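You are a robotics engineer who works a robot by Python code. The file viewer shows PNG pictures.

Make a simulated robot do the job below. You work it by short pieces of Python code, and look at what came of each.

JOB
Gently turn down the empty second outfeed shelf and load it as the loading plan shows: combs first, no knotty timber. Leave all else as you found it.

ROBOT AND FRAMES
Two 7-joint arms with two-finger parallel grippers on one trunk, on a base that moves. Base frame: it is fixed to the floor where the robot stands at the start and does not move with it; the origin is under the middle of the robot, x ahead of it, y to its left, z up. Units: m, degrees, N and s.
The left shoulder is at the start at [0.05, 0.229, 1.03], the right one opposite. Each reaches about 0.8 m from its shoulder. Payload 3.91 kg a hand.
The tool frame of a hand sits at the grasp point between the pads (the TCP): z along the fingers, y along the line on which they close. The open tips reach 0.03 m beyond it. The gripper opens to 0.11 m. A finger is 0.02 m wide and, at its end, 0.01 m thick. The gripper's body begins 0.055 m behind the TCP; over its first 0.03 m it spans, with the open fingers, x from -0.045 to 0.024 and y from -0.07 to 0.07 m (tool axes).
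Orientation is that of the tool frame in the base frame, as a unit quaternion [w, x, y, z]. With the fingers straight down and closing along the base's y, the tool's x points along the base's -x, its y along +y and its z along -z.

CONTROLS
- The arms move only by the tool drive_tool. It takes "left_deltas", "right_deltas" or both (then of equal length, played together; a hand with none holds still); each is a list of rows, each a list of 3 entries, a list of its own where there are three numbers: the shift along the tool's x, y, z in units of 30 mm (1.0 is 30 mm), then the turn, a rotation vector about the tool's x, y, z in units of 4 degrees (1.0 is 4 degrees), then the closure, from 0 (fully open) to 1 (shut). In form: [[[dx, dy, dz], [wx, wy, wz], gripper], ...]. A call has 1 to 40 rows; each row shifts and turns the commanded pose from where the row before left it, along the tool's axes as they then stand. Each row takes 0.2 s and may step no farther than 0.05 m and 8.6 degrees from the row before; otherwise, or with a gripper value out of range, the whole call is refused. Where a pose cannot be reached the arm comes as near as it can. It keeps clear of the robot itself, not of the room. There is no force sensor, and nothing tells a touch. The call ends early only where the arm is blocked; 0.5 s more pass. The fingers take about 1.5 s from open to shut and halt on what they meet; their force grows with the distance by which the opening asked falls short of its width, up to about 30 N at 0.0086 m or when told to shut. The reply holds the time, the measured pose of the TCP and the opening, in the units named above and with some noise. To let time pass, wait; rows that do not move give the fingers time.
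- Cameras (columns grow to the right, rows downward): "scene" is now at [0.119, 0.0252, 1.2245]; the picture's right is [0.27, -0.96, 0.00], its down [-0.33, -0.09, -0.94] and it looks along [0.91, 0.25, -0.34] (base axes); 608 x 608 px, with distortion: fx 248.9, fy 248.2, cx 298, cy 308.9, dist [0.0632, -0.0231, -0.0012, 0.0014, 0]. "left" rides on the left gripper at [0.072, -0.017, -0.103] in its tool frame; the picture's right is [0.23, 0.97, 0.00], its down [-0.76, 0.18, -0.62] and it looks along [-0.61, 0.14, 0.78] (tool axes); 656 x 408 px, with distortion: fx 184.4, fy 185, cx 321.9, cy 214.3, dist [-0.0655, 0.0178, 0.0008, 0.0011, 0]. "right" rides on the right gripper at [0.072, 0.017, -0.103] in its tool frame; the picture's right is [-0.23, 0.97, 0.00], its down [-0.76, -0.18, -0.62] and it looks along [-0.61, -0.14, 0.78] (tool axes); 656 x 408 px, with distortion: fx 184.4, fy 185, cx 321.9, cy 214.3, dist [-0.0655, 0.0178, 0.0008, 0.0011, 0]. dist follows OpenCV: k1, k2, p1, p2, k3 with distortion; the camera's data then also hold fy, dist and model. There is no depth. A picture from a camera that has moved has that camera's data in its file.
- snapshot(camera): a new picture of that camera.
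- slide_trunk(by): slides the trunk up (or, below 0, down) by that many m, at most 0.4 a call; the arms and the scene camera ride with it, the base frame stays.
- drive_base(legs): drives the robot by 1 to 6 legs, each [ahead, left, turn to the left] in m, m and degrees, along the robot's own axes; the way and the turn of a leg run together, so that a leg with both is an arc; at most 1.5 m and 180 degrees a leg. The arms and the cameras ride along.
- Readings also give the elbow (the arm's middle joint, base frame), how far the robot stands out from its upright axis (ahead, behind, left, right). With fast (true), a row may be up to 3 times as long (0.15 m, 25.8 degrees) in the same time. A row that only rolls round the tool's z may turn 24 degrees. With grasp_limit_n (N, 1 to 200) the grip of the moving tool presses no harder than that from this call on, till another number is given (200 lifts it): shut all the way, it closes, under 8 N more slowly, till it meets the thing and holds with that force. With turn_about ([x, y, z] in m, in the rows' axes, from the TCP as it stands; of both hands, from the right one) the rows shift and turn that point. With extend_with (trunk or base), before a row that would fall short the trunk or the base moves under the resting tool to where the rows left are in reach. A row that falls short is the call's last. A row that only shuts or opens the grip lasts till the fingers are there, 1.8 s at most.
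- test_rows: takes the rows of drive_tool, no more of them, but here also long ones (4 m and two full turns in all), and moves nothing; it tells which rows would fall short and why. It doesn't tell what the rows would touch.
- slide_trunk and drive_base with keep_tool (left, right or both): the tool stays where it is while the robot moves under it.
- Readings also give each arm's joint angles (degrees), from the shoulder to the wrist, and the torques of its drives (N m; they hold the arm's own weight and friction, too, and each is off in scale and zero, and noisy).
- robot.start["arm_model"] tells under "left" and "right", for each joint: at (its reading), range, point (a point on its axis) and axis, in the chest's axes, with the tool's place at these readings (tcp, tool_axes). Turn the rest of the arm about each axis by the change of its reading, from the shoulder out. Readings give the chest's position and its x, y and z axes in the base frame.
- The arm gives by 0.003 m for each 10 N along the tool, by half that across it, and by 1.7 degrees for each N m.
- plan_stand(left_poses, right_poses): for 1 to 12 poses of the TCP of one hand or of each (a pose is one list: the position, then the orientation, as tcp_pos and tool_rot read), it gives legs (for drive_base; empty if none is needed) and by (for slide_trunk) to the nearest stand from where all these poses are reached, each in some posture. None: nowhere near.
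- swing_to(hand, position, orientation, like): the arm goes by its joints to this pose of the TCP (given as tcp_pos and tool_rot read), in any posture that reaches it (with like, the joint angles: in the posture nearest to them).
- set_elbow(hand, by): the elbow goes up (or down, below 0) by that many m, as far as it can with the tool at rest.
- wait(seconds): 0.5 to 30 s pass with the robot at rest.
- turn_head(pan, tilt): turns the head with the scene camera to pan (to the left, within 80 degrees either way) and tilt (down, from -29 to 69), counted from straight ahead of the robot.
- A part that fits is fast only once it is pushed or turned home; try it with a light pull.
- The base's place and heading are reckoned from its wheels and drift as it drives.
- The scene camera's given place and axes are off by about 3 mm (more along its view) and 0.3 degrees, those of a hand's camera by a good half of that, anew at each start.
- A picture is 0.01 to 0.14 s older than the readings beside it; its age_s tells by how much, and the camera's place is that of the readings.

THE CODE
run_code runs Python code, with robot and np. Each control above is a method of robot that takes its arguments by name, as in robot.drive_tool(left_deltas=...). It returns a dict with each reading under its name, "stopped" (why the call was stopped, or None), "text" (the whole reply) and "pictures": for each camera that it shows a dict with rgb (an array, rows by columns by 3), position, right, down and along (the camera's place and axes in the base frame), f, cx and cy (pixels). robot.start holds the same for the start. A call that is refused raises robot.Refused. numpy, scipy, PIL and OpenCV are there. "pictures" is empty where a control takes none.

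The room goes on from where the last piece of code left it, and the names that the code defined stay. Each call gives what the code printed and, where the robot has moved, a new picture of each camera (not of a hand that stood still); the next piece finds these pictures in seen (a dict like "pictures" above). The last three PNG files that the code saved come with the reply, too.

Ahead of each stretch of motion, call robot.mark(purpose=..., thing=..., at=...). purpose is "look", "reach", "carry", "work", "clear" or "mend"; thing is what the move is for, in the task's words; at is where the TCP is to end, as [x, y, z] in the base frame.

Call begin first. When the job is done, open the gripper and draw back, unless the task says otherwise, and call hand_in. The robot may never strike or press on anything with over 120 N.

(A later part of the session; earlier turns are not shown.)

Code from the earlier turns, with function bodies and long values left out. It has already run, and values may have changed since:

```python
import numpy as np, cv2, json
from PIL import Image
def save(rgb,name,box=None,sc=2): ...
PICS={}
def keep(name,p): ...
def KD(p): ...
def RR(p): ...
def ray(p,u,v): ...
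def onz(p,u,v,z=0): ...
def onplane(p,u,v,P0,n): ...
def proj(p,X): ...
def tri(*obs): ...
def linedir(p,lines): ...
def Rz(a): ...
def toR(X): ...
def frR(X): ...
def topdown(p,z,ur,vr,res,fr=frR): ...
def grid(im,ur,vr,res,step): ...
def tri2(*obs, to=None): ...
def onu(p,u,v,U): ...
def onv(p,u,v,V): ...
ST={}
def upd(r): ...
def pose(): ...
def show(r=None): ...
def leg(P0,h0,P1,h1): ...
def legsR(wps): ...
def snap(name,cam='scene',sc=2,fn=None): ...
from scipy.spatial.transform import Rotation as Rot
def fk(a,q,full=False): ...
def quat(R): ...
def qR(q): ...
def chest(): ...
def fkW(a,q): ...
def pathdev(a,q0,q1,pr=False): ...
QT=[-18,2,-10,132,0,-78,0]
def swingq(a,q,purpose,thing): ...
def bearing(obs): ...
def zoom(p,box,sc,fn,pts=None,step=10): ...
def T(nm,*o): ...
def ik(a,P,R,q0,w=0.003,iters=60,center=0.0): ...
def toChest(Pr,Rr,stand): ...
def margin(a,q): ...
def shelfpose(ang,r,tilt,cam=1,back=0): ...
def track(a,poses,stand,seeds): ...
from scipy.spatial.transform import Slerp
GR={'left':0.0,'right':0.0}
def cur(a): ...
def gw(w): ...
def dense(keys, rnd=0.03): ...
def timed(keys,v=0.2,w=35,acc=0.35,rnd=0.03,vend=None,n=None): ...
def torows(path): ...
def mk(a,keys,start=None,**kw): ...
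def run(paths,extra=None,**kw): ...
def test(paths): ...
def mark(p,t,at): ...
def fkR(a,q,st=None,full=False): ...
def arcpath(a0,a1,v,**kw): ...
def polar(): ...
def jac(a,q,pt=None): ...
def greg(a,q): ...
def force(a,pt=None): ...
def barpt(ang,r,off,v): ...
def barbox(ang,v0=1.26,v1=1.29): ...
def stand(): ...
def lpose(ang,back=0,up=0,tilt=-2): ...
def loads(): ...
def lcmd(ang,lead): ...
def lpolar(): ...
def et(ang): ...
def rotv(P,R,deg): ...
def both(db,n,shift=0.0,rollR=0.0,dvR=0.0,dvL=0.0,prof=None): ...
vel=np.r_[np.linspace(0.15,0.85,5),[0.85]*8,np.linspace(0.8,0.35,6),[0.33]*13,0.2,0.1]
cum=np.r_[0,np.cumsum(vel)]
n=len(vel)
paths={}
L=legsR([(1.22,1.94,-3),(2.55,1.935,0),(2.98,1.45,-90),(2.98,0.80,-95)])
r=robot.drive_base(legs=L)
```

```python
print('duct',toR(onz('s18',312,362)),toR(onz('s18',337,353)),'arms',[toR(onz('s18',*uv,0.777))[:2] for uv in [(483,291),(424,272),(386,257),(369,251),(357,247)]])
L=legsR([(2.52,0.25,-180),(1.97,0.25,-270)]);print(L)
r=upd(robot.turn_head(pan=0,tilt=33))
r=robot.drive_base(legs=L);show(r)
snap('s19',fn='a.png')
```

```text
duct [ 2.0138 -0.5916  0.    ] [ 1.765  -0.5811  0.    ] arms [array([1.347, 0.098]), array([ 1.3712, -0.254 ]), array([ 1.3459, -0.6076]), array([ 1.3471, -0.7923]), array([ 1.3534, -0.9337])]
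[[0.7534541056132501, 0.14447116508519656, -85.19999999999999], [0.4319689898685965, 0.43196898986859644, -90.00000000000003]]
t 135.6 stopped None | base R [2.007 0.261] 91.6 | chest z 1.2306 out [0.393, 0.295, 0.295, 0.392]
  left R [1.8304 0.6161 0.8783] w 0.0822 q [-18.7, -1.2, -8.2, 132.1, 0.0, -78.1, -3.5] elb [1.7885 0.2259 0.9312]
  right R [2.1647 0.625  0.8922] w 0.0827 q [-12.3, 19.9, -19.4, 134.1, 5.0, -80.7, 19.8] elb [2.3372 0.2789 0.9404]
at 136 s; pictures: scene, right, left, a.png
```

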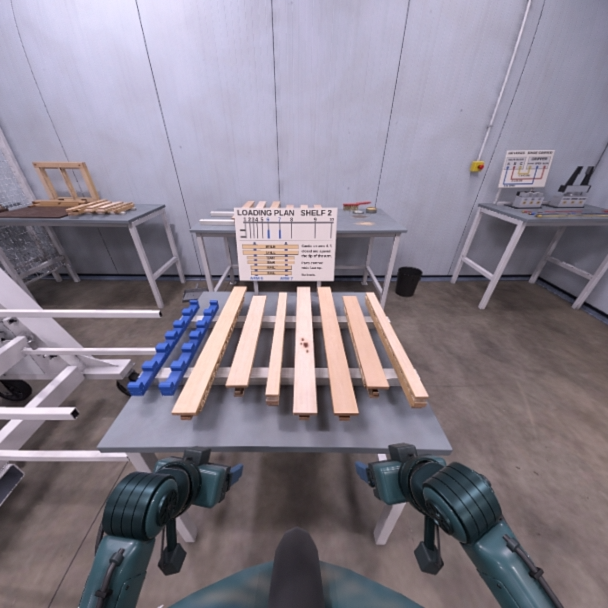

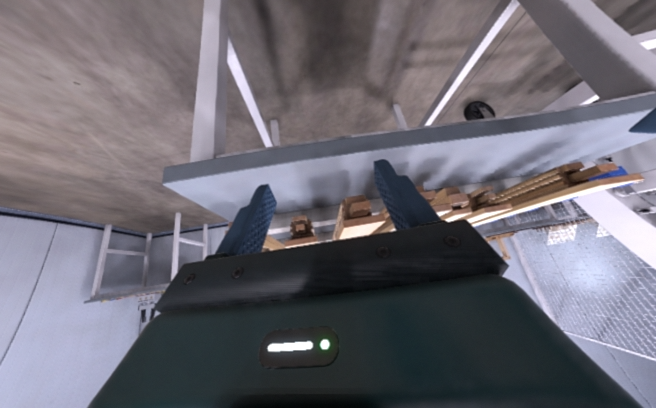

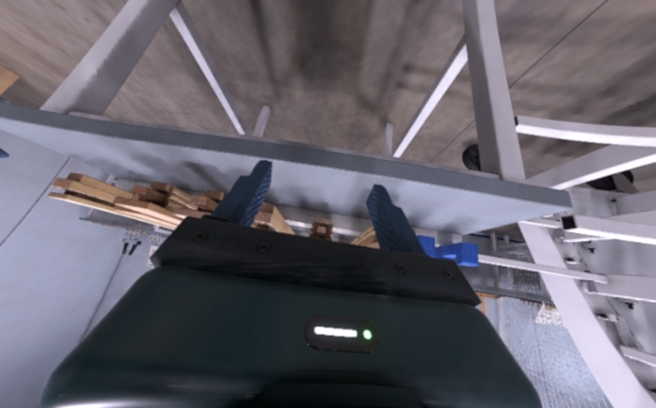

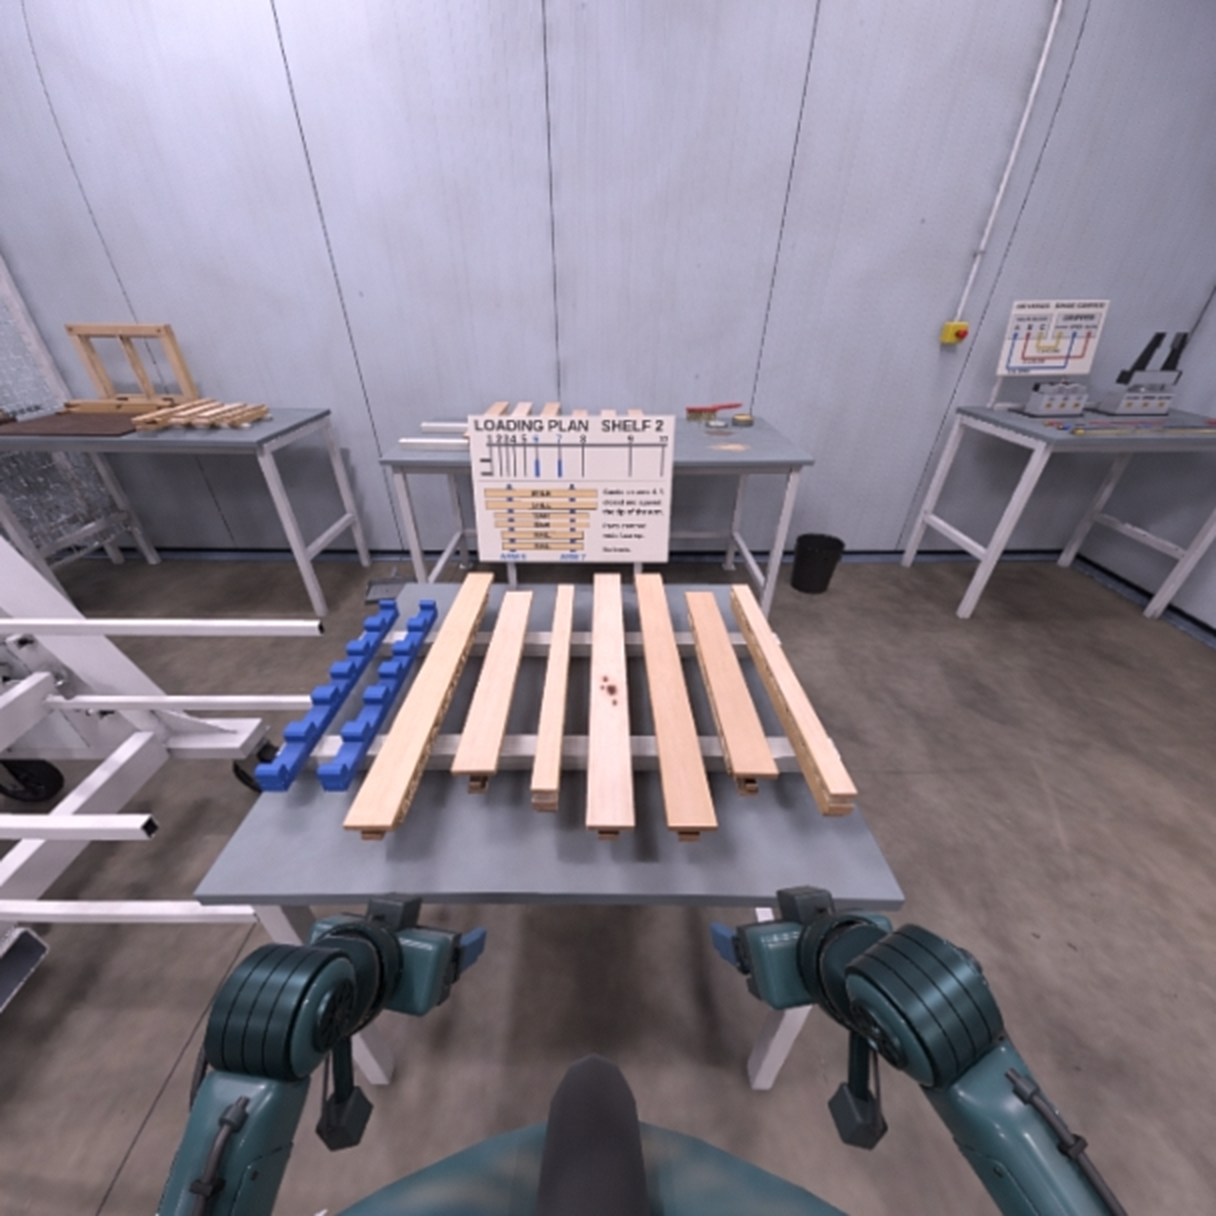

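```python
def avg(name,cam='scene',n=6):
    ims=[]
    for i in range(n):
        p=robot.snapshot(camera=cam)['pictures'][cam];ims.append(np.asarray(p['rgb'],float))
    keep(name,p);PICS[name]['rgb']=np.mean(ims,0);PICS[name]['all']=ims;return PICS[name]
p=avg('s19',n=8);print(np.std(np.array(p['all']),0).mean())
keep('l19',seen['left']);keep('r19',seen['right'])
save(p['rgb'],'a.png',box=(228,202,344,286),sc=11)
zoom('s19',(120,275,320,430),6,'b.png');zoom('s19',(260,275,440,430),6,'c.png')
```

```text
0.7136604631548844
at 136 s; pictures: a.png, b.png, c.png
```

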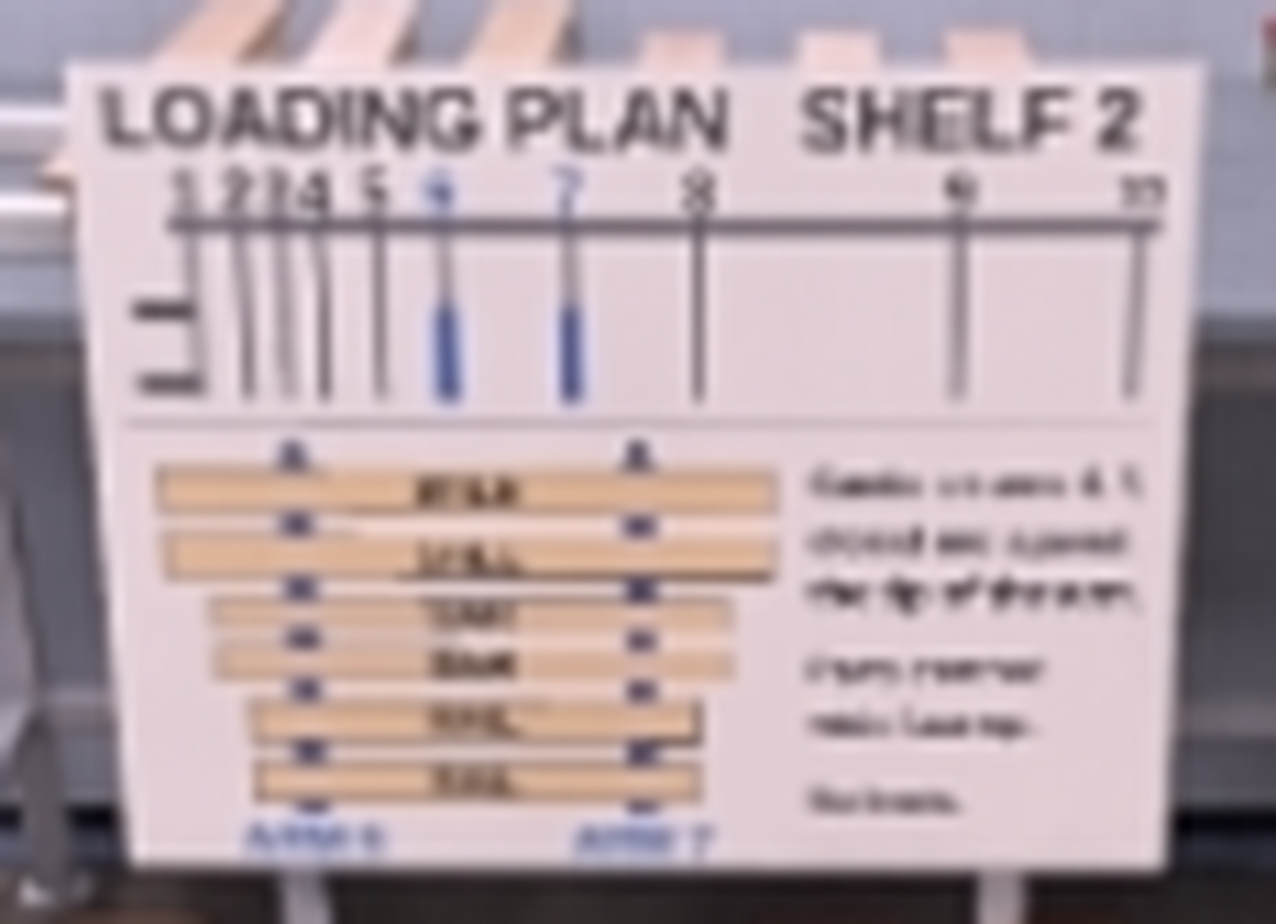

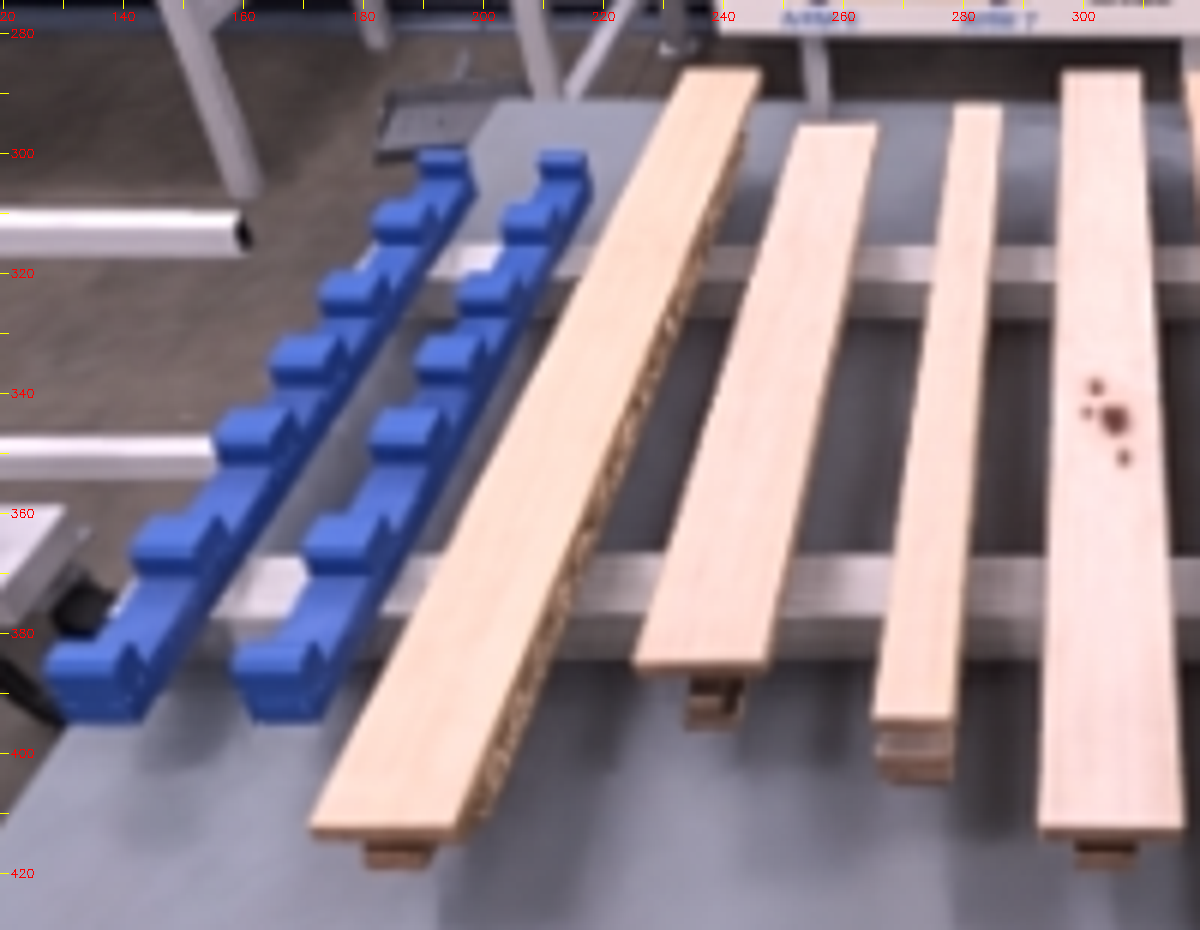

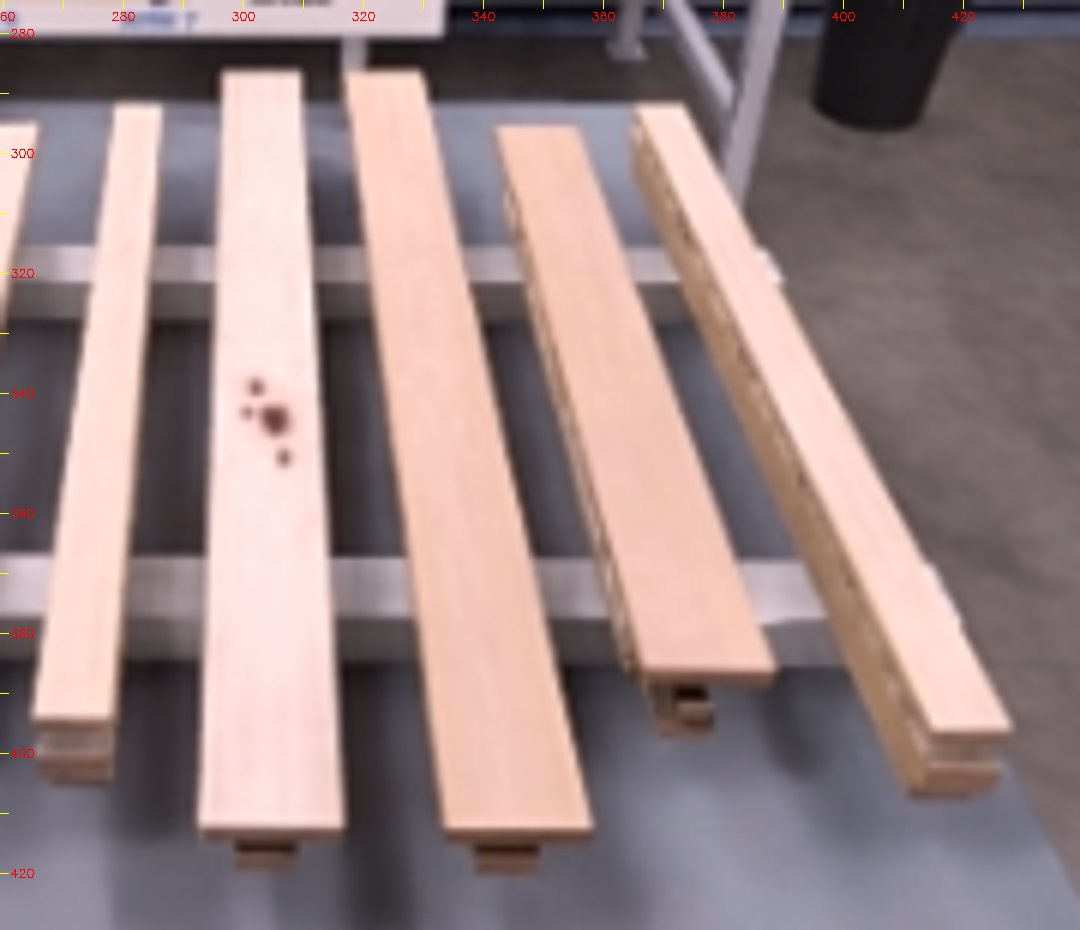

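```python
zoom('s7',(75,335,215,415),9,'a.png');zoom('s6',(415,255,560,310),9,'b.png');zoom('l19',(400,200,500,290),10,'c.png')
```

```text
at 136 s; pictures: a.png, b.png, c.png
```

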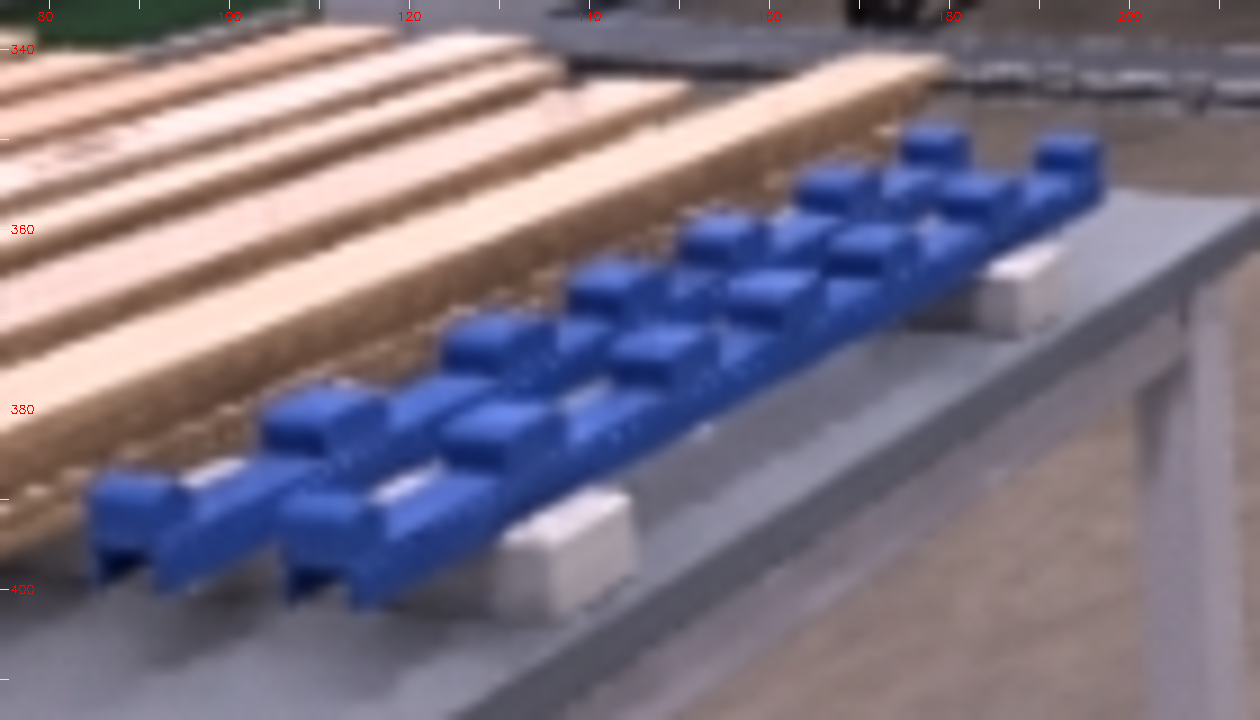

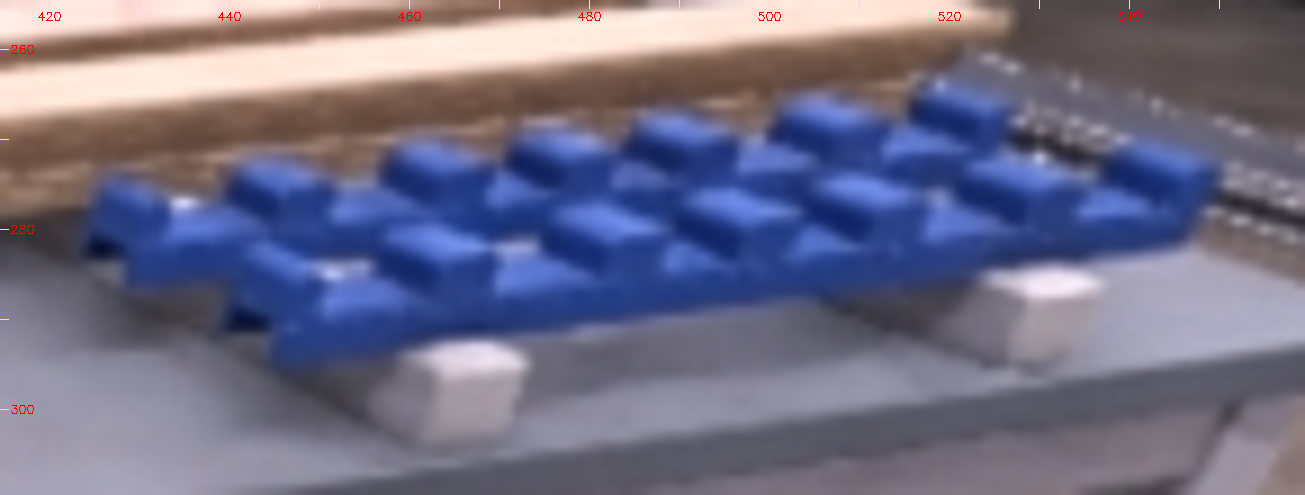

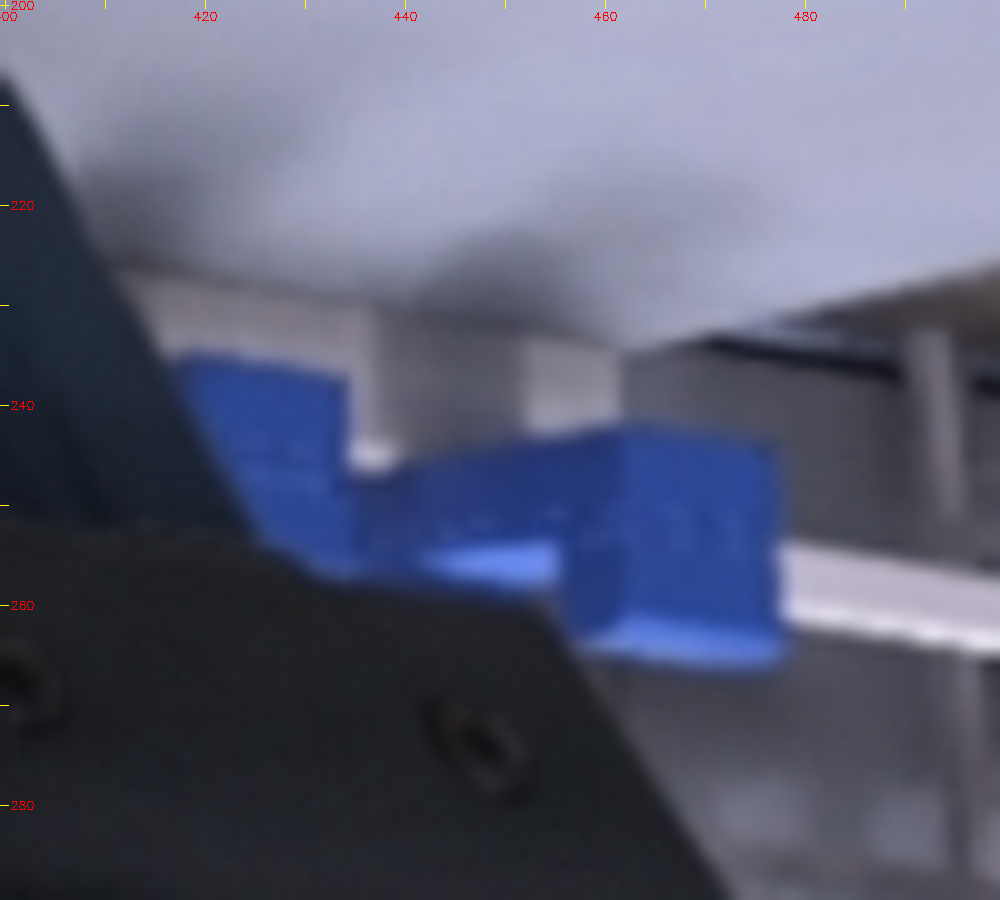

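```python
zoom('r11',(455,60,656,260),6,'a.png');zoom('s17',(0,370,135,490),8,'b.png');zoom('r19',(250,150,656,260),3.5,'c.png')
```

```text
at 136 s; pictures: a.png, b.png, c.png
```

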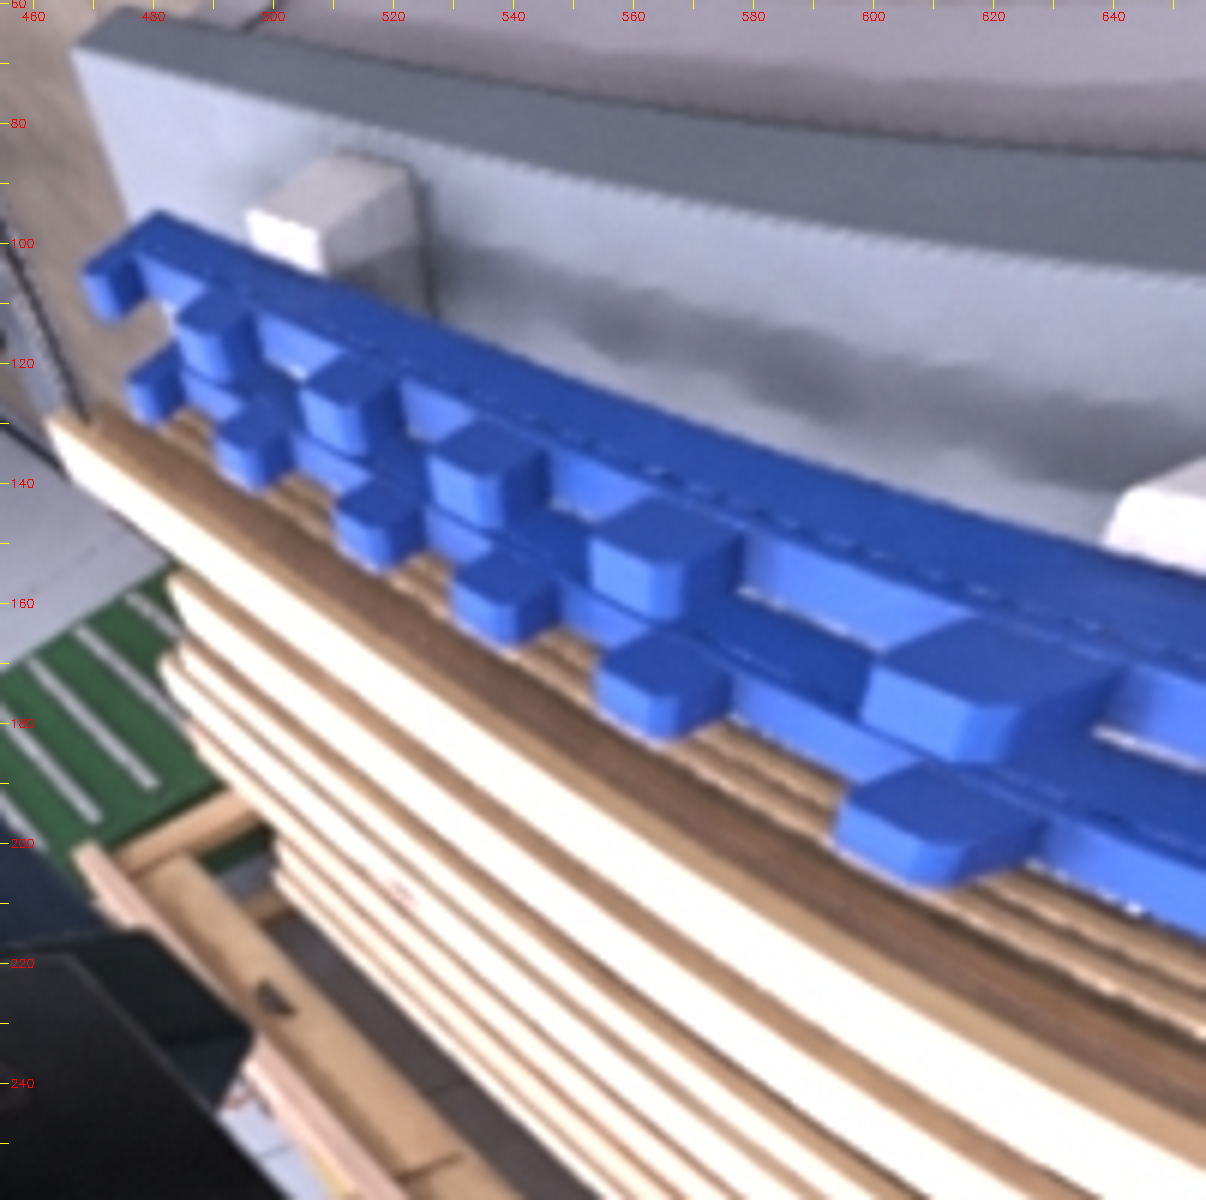

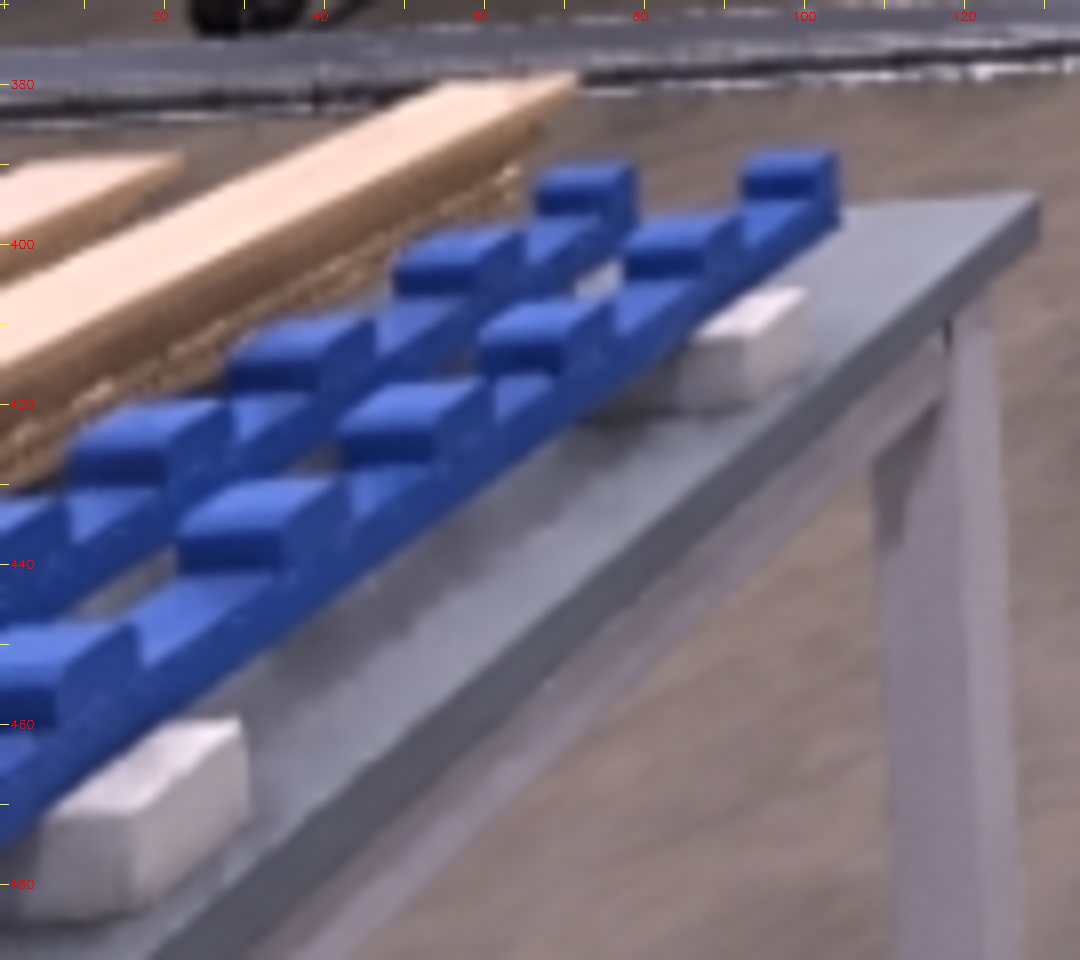

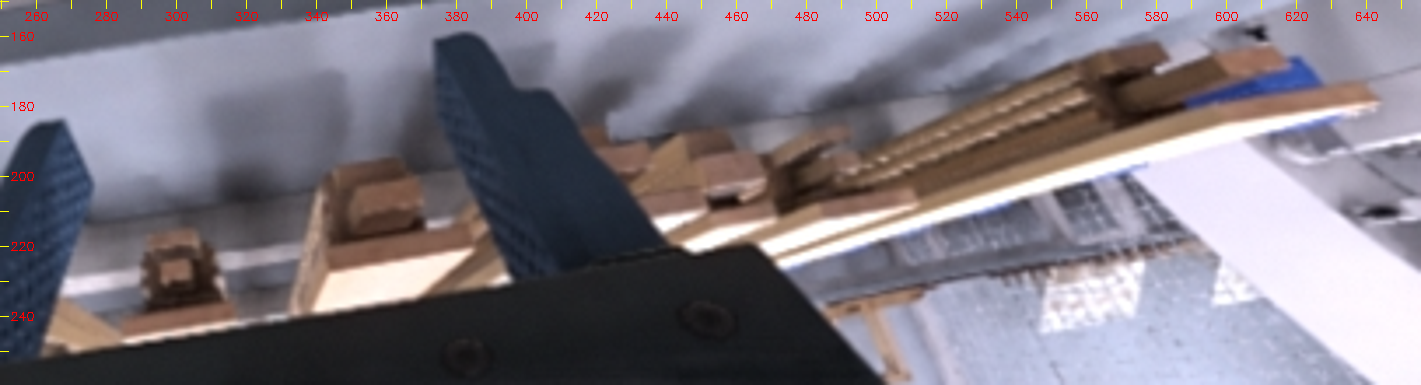

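```python
zoom('r19',(150,120,420,270),5,'a.png');zoom('l19',(30,150,300,260),5,'b.png');zoom('l19',(280,170,600,280),4,'c.png')
T('table R corner top',('s19',451.5,449),('r19',162.5,183))
T('table L corner top',('s19',97.5,446.5),('l19',571,206))
T('comb1 bottom L',('s19',130,394.5),('l19',477,243.5))
T('comb1 bottom R',('s19',143,394.5),('l19',461.5,241.5))
T('comb2 bottom L',('s19',161.5,394.5),('l19',434,237))
T('comb1 top L',('s19',127.5,383),('l19',478,265))
T('bar2 top L',('s19',414,396),('r19',341,231))
T('stile1 top L',('s19',171,412.5),('r19',643,178))
```

```text
table R corner top [2.3579 0.7162 0.7948] [0.0026, 0.0026]
table L corner top [1.515  0.6988 0.7928] [0.0019, 0.0019]
comb1 bottom L [1.5343 0.8205 0.8293] [0.0006, 0.0006]
comb1 bottom R [1.5689 0.8187 0.831 ] [0.001, 0.001]
comb2 bottom L [1.6198 0.8202 0.8309] [0.0006, 0.0006]
comb1 top L [1.5355 0.8249 0.8683] [0.0024, 0.0024]
bar2 top L [2.1886 0.7153 0.9313] [0.058, 0.058]
stile1 top L [1.7023 0.7285 0.8866] [0.0004, 0.0004]
at 136 s; pictures: a.png, b.png, c.png
```

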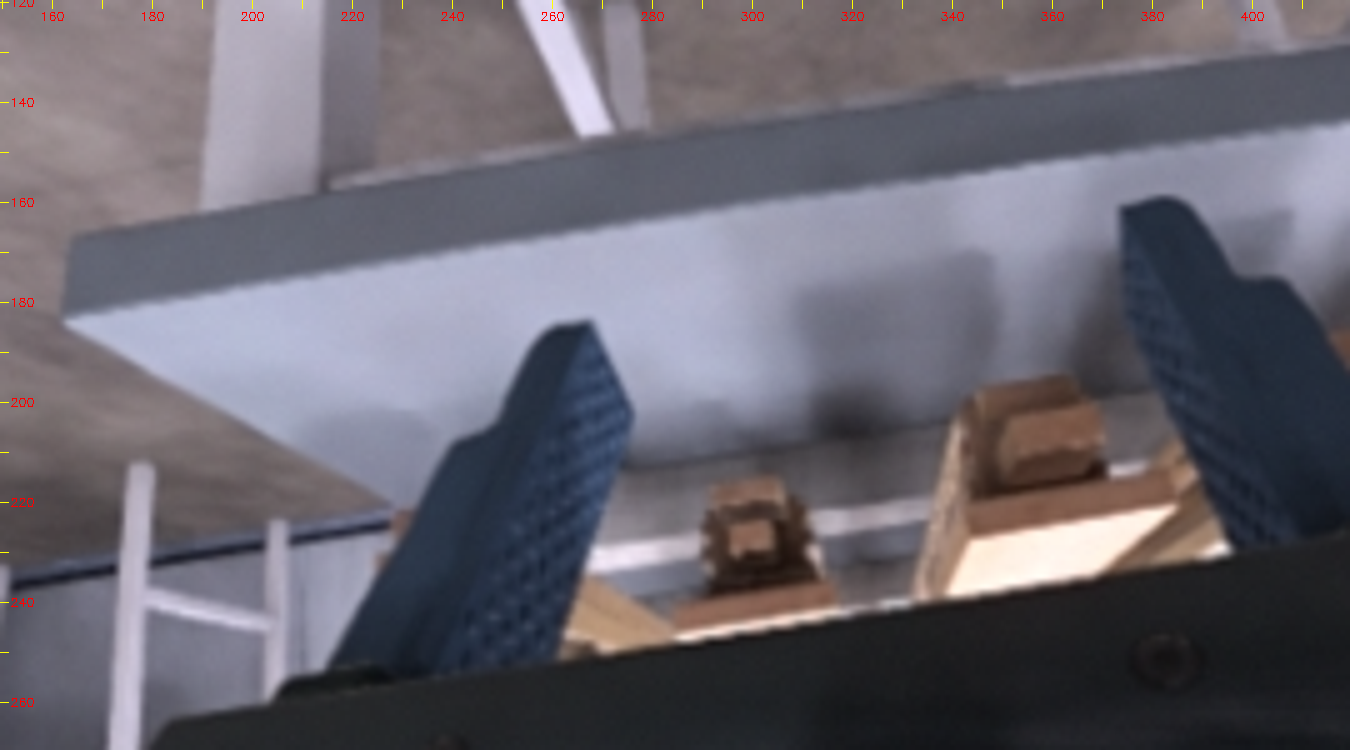

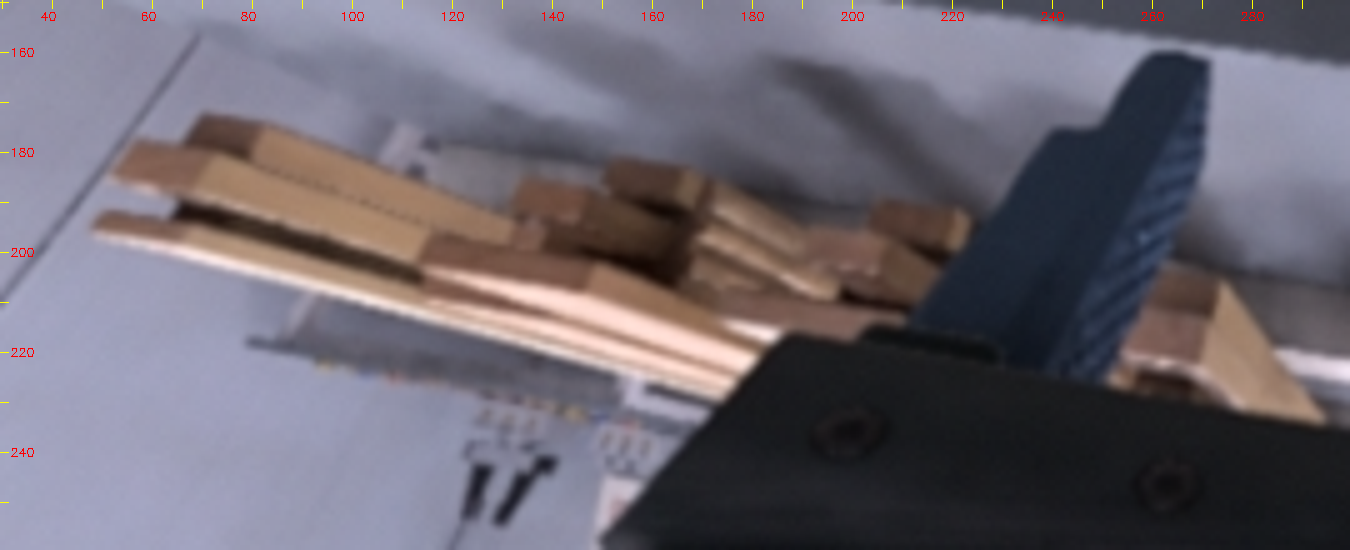

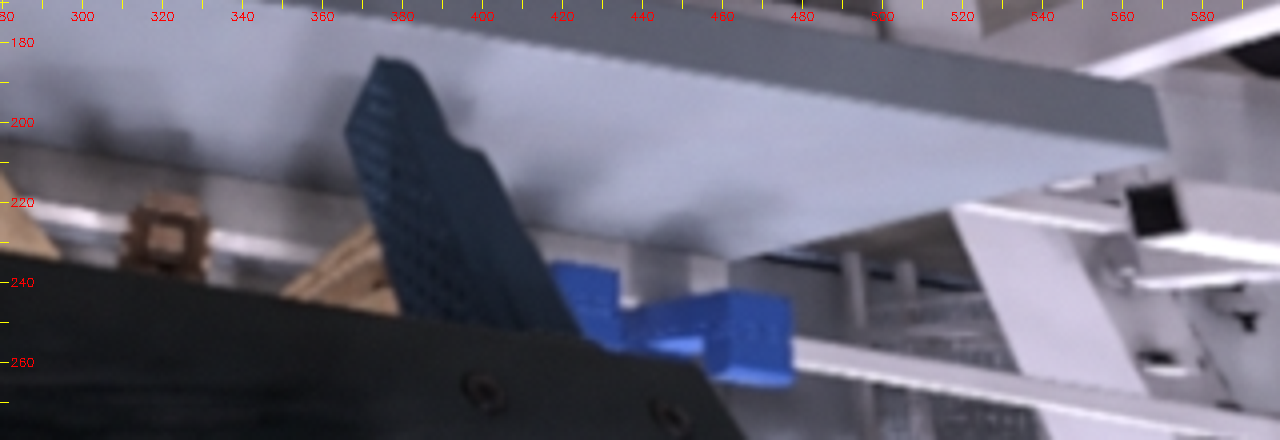

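```python
def td(p,z,ur,vr,res,step,fn=None,lines=True):
    # picture: u to the right, v up
    if isinstance(p,str): p=PICS[p]
    us=np.arange(ur[0],ur[1],res); vs=np.arange(vr[1],vr[0],-res)
    V,U=np.meshgrid(vs,us,indexing='ij'); X=frR(np.stack([U.ravel(),V.ravel(),np.full(U.size,z)],1))
    uv=proj(p,X).astype(np.float32).reshape(U.shape+(2,))
    im=cv2.remap(np.clip(p['rgb'],0,255).astype(np.uint8),uv[...,0],uv[...,1],cv2.INTER_CUBIC)
    ov=im.copy()
    for u in np.arange(np.ceil(ur[0]/step)*step,ur[1],step):
        x=int(round((u-ur[0])/res)); cv2.line(ov,(x,0),(x,im.shape[0] if lines else 10),(0,255,0),1)
    for v in np.arange(np.ceil(vr[0]/step)*step,vr[1],step):
        y=int(round((vr[1]-v)/res)); cv2.line(ov,(0,y),(im.shape[1] if lines else 10,y),(0,255,0),1)
    im=cv2.addWeighted(im,0.65,ov,0.35,0)
    for u in np.arange(np.ceil(ur[0]/step)*step,ur[1],step): cv2.putText(im,'%.2f'%u,(int((u-ur[0])/res)+2,12),0,0.4,(255,255,0),1)
    for v in np.arange(np.ceil(vr[0]/step)*step,vr[1],step): cv2.putText(im,'%.2f'%v,(2,int((vr[1]-v)/res)-2),0,0.4,(255,255,0),1)
    if fn: Image.fromarray(im).save(fn)
    return im
td('s19',0.886,(1.45,2.4),(0.65,1.45),0.0008,0.05,'a.png');td('s19',0.869,(1.45,1.75),(0.78,1.36),0.0005,0.05,'b.png');None
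```

```text
at 136 s; pictures: a.png, b.png
```

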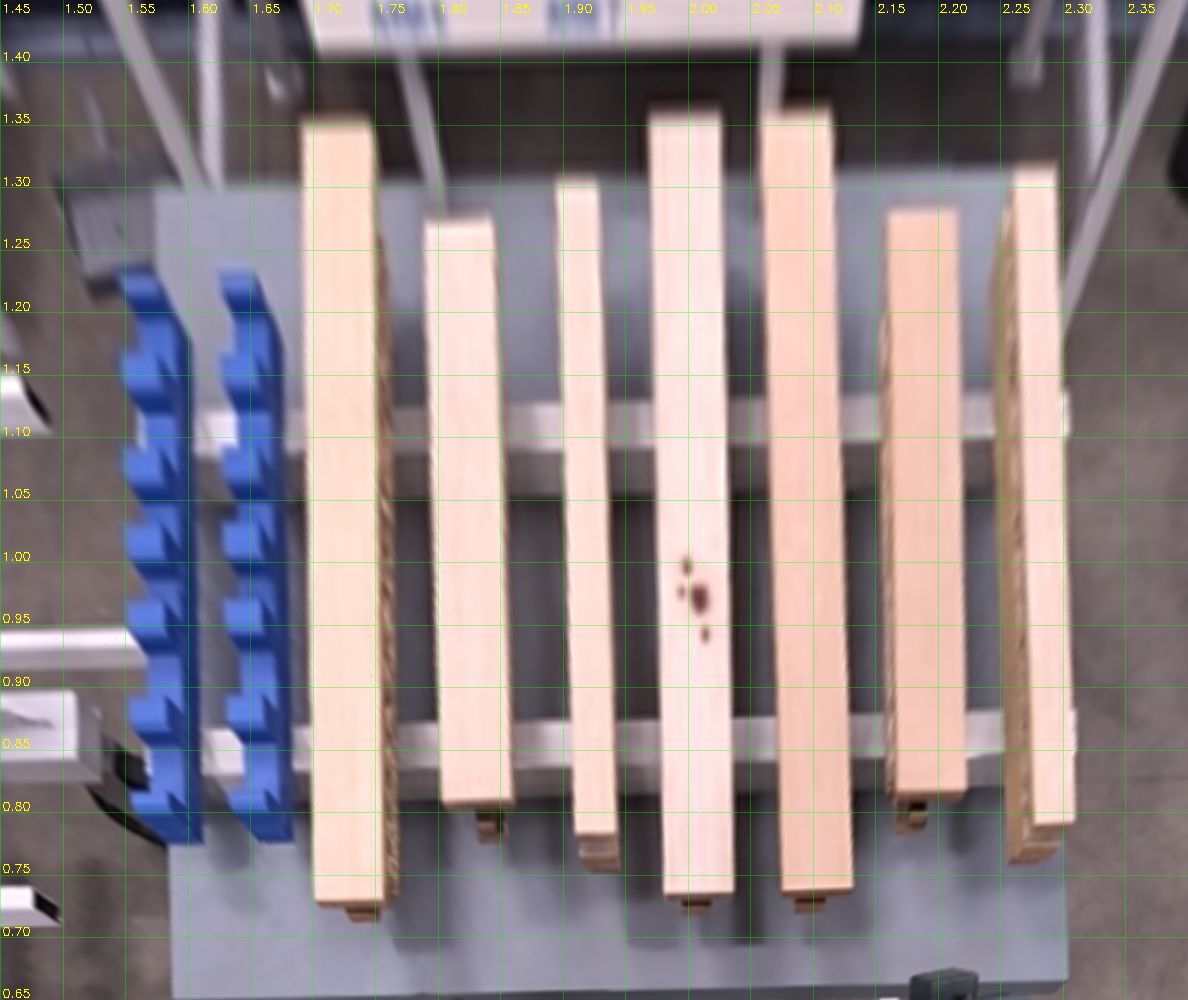

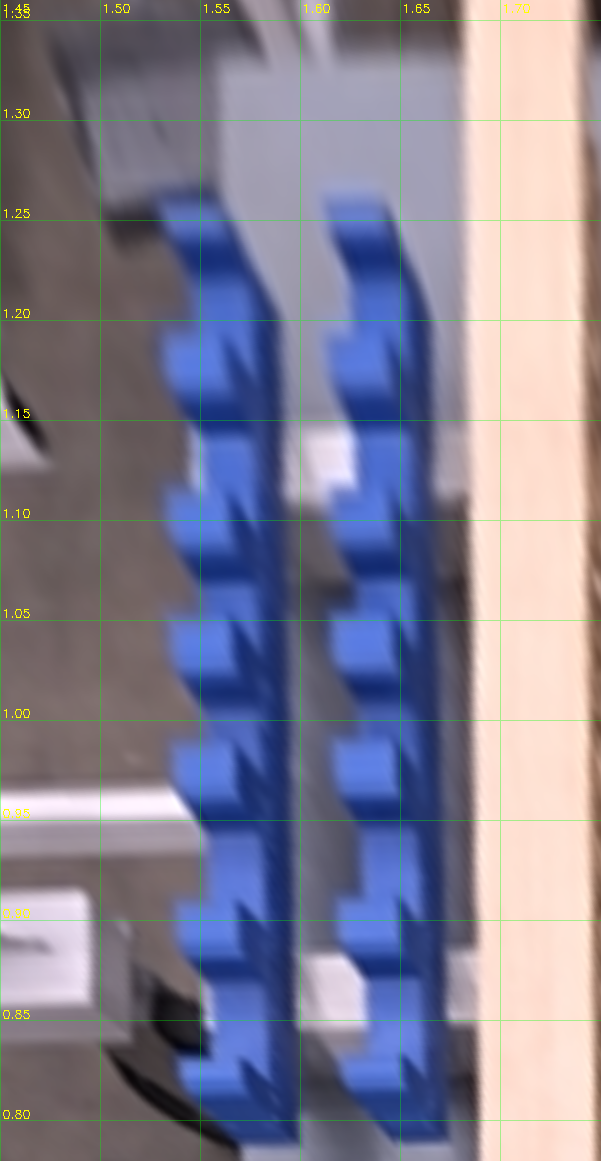

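```python
for o in [(('l0',268,42),('r0',299,41)),(('l0',341,61),('r0',375,20))]:
    X,e=tri(*o);print(X,e)
for nm in('l0','r0'):
    print(nm,[onz(nm,*uv,0.05) for uv in ([(268,42),(341,61)] if nm=='l0' else [(299,41),(375,20)])])
im=np.hstack([PICS['l0']['rgb'][:90,220:400],PICS['r0']['rgb'][:90,260:440]]).astype(float);save(np.clip(255*(im/255)**0.6,0,255),'a.png',sc=4)
print('arm9 top',[toR(onz('s19',*uv,0.777)) for uv in [(40,407.3),(40,413.5),(73,407),(71,413)]])
zoom('s19',(0,390,130,480),9,'b.png');zoom('l19',(545,195,600,245),14,'c.png')
```

```text
[ 0.1876 -0.1912  0.1251] [0.0159, 0.0159]
[0.1913 0.1697 0.1599] [0.0057, 0.0057]
l0 [array([ 0.1984, -0.2028,  0.05  ]), array([0.1904, 0.179 , 0.05  ])]
r0 [array([ 0.1636, -0.2022,  0.05  ]), array([0.1731, 0.1943, 0.05  ])]
arm9 top [array([1.2684, 0.8133, 0.777 ]), array([1.2855, 0.7942, 0.777 ]), array([1.3587, 0.8162, 0.777 ]), array([1.3679, 0.7975, 0.777 ])]
at 136 s; pictures: a.png, b.png, c.png
```

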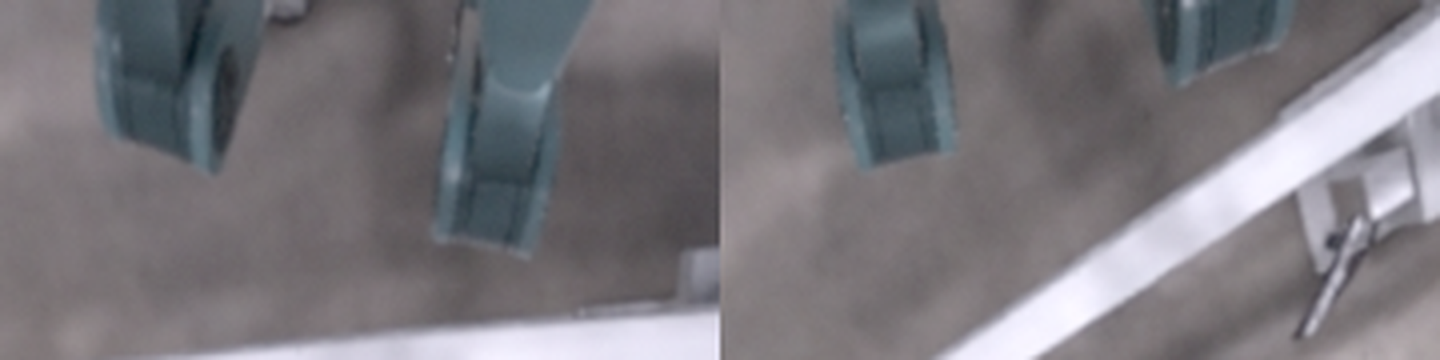

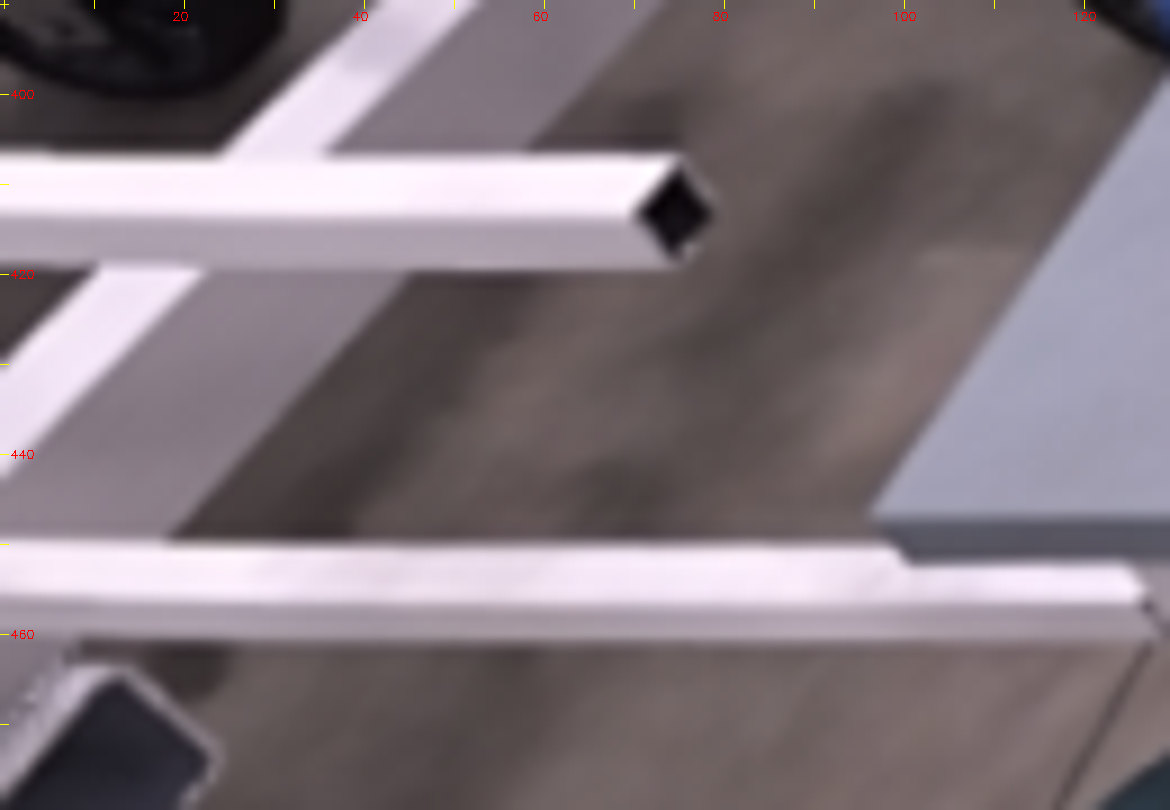

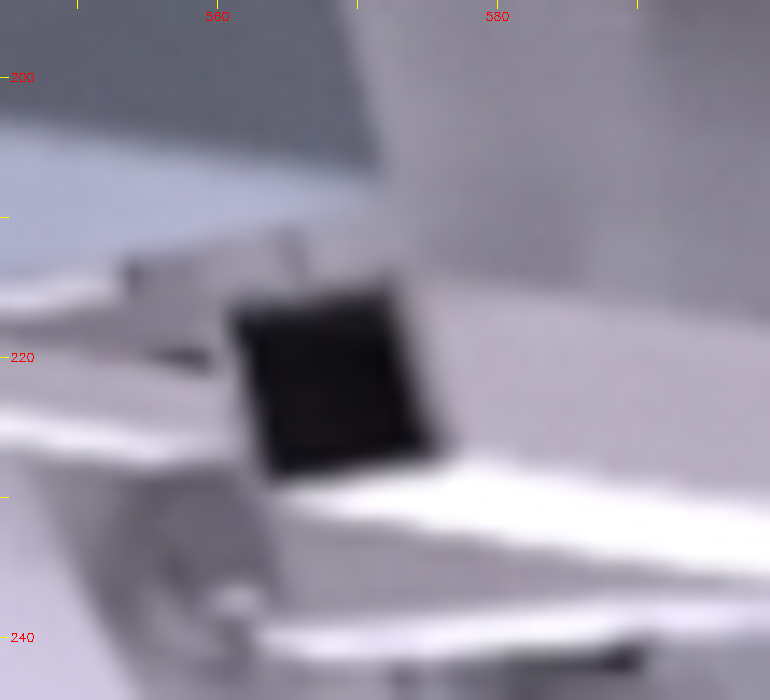

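```python
def vert(p,V,ur,zr,res,step=0.01):
    if isinstance(p,str): p=PICS[p]
    us=np.arange(ur[0],ur[1],res); zs=np.arange(zr[1],zr[0],-res)
    Z,U=np.meshgrid(zs,us,indexing='ij'); X=frR(np.stack([U.ravel(),np.full(U.size,V),Z.ravel()],1))
    uv=proj(p,X).astype(np.float32).reshape(U.shape+(2,))
    im=cv2.remap(np.clip(p['rgb'],0,255).astype(np.uint8),uv[...,0],uv[...,1],cv2.INTER_CUBIC)
    for u in np.arange(np.ceil(ur[0]/step)*step,ur[1],step):
        x=int(round((u-ur[0])/res)); cv2.line(im,(x,0),(x,8),(0,255,0),1);cv2.putText(im,'%.2f'%u,(x-14,20),0,0.35,(255,255,0),1)
    for z in np.arange(np.ceil(zr[0]/step)*step,zr[1],step):
        y=int(round((zr[1]-z)/res)); cv2.line(im,(0,y),(8,y),(0,255,0),1);cv2.putText(im,'%.2f'%z,(10,y+4),0,0.35,(255,255,0),1)
    return im
avg('r19','right',6);avg('l19','left',6)
a=vert('r19',0.775,(2.04,2.17),(0.80,0.91),0.00022);b=vert('r19',0.84,(2.13,2.26),(0.80,0.91),0.00022)
c=vert('l19',0.835,(1.76,1.89),(0.80,0.91),0.00022);d=vert('l19',0.80,(1.86,1.99),(0.80,0.91),0.00022)
w=min(x.shape[1] for x in(a,b,c,d))
Image.fromarray(np.vstack([np.hstack([a[:,:w],b[:,:w]]),np.hstack([c[:,:w],d[:,:w]])])).save('a.png')
zoom('r19',(530,150,656,215),10,'b.png')
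zoom('s6',(380,235,460,295),14,'c.png')
```

```text
at 136 s; pictures: a.png, b.png, c.png
```

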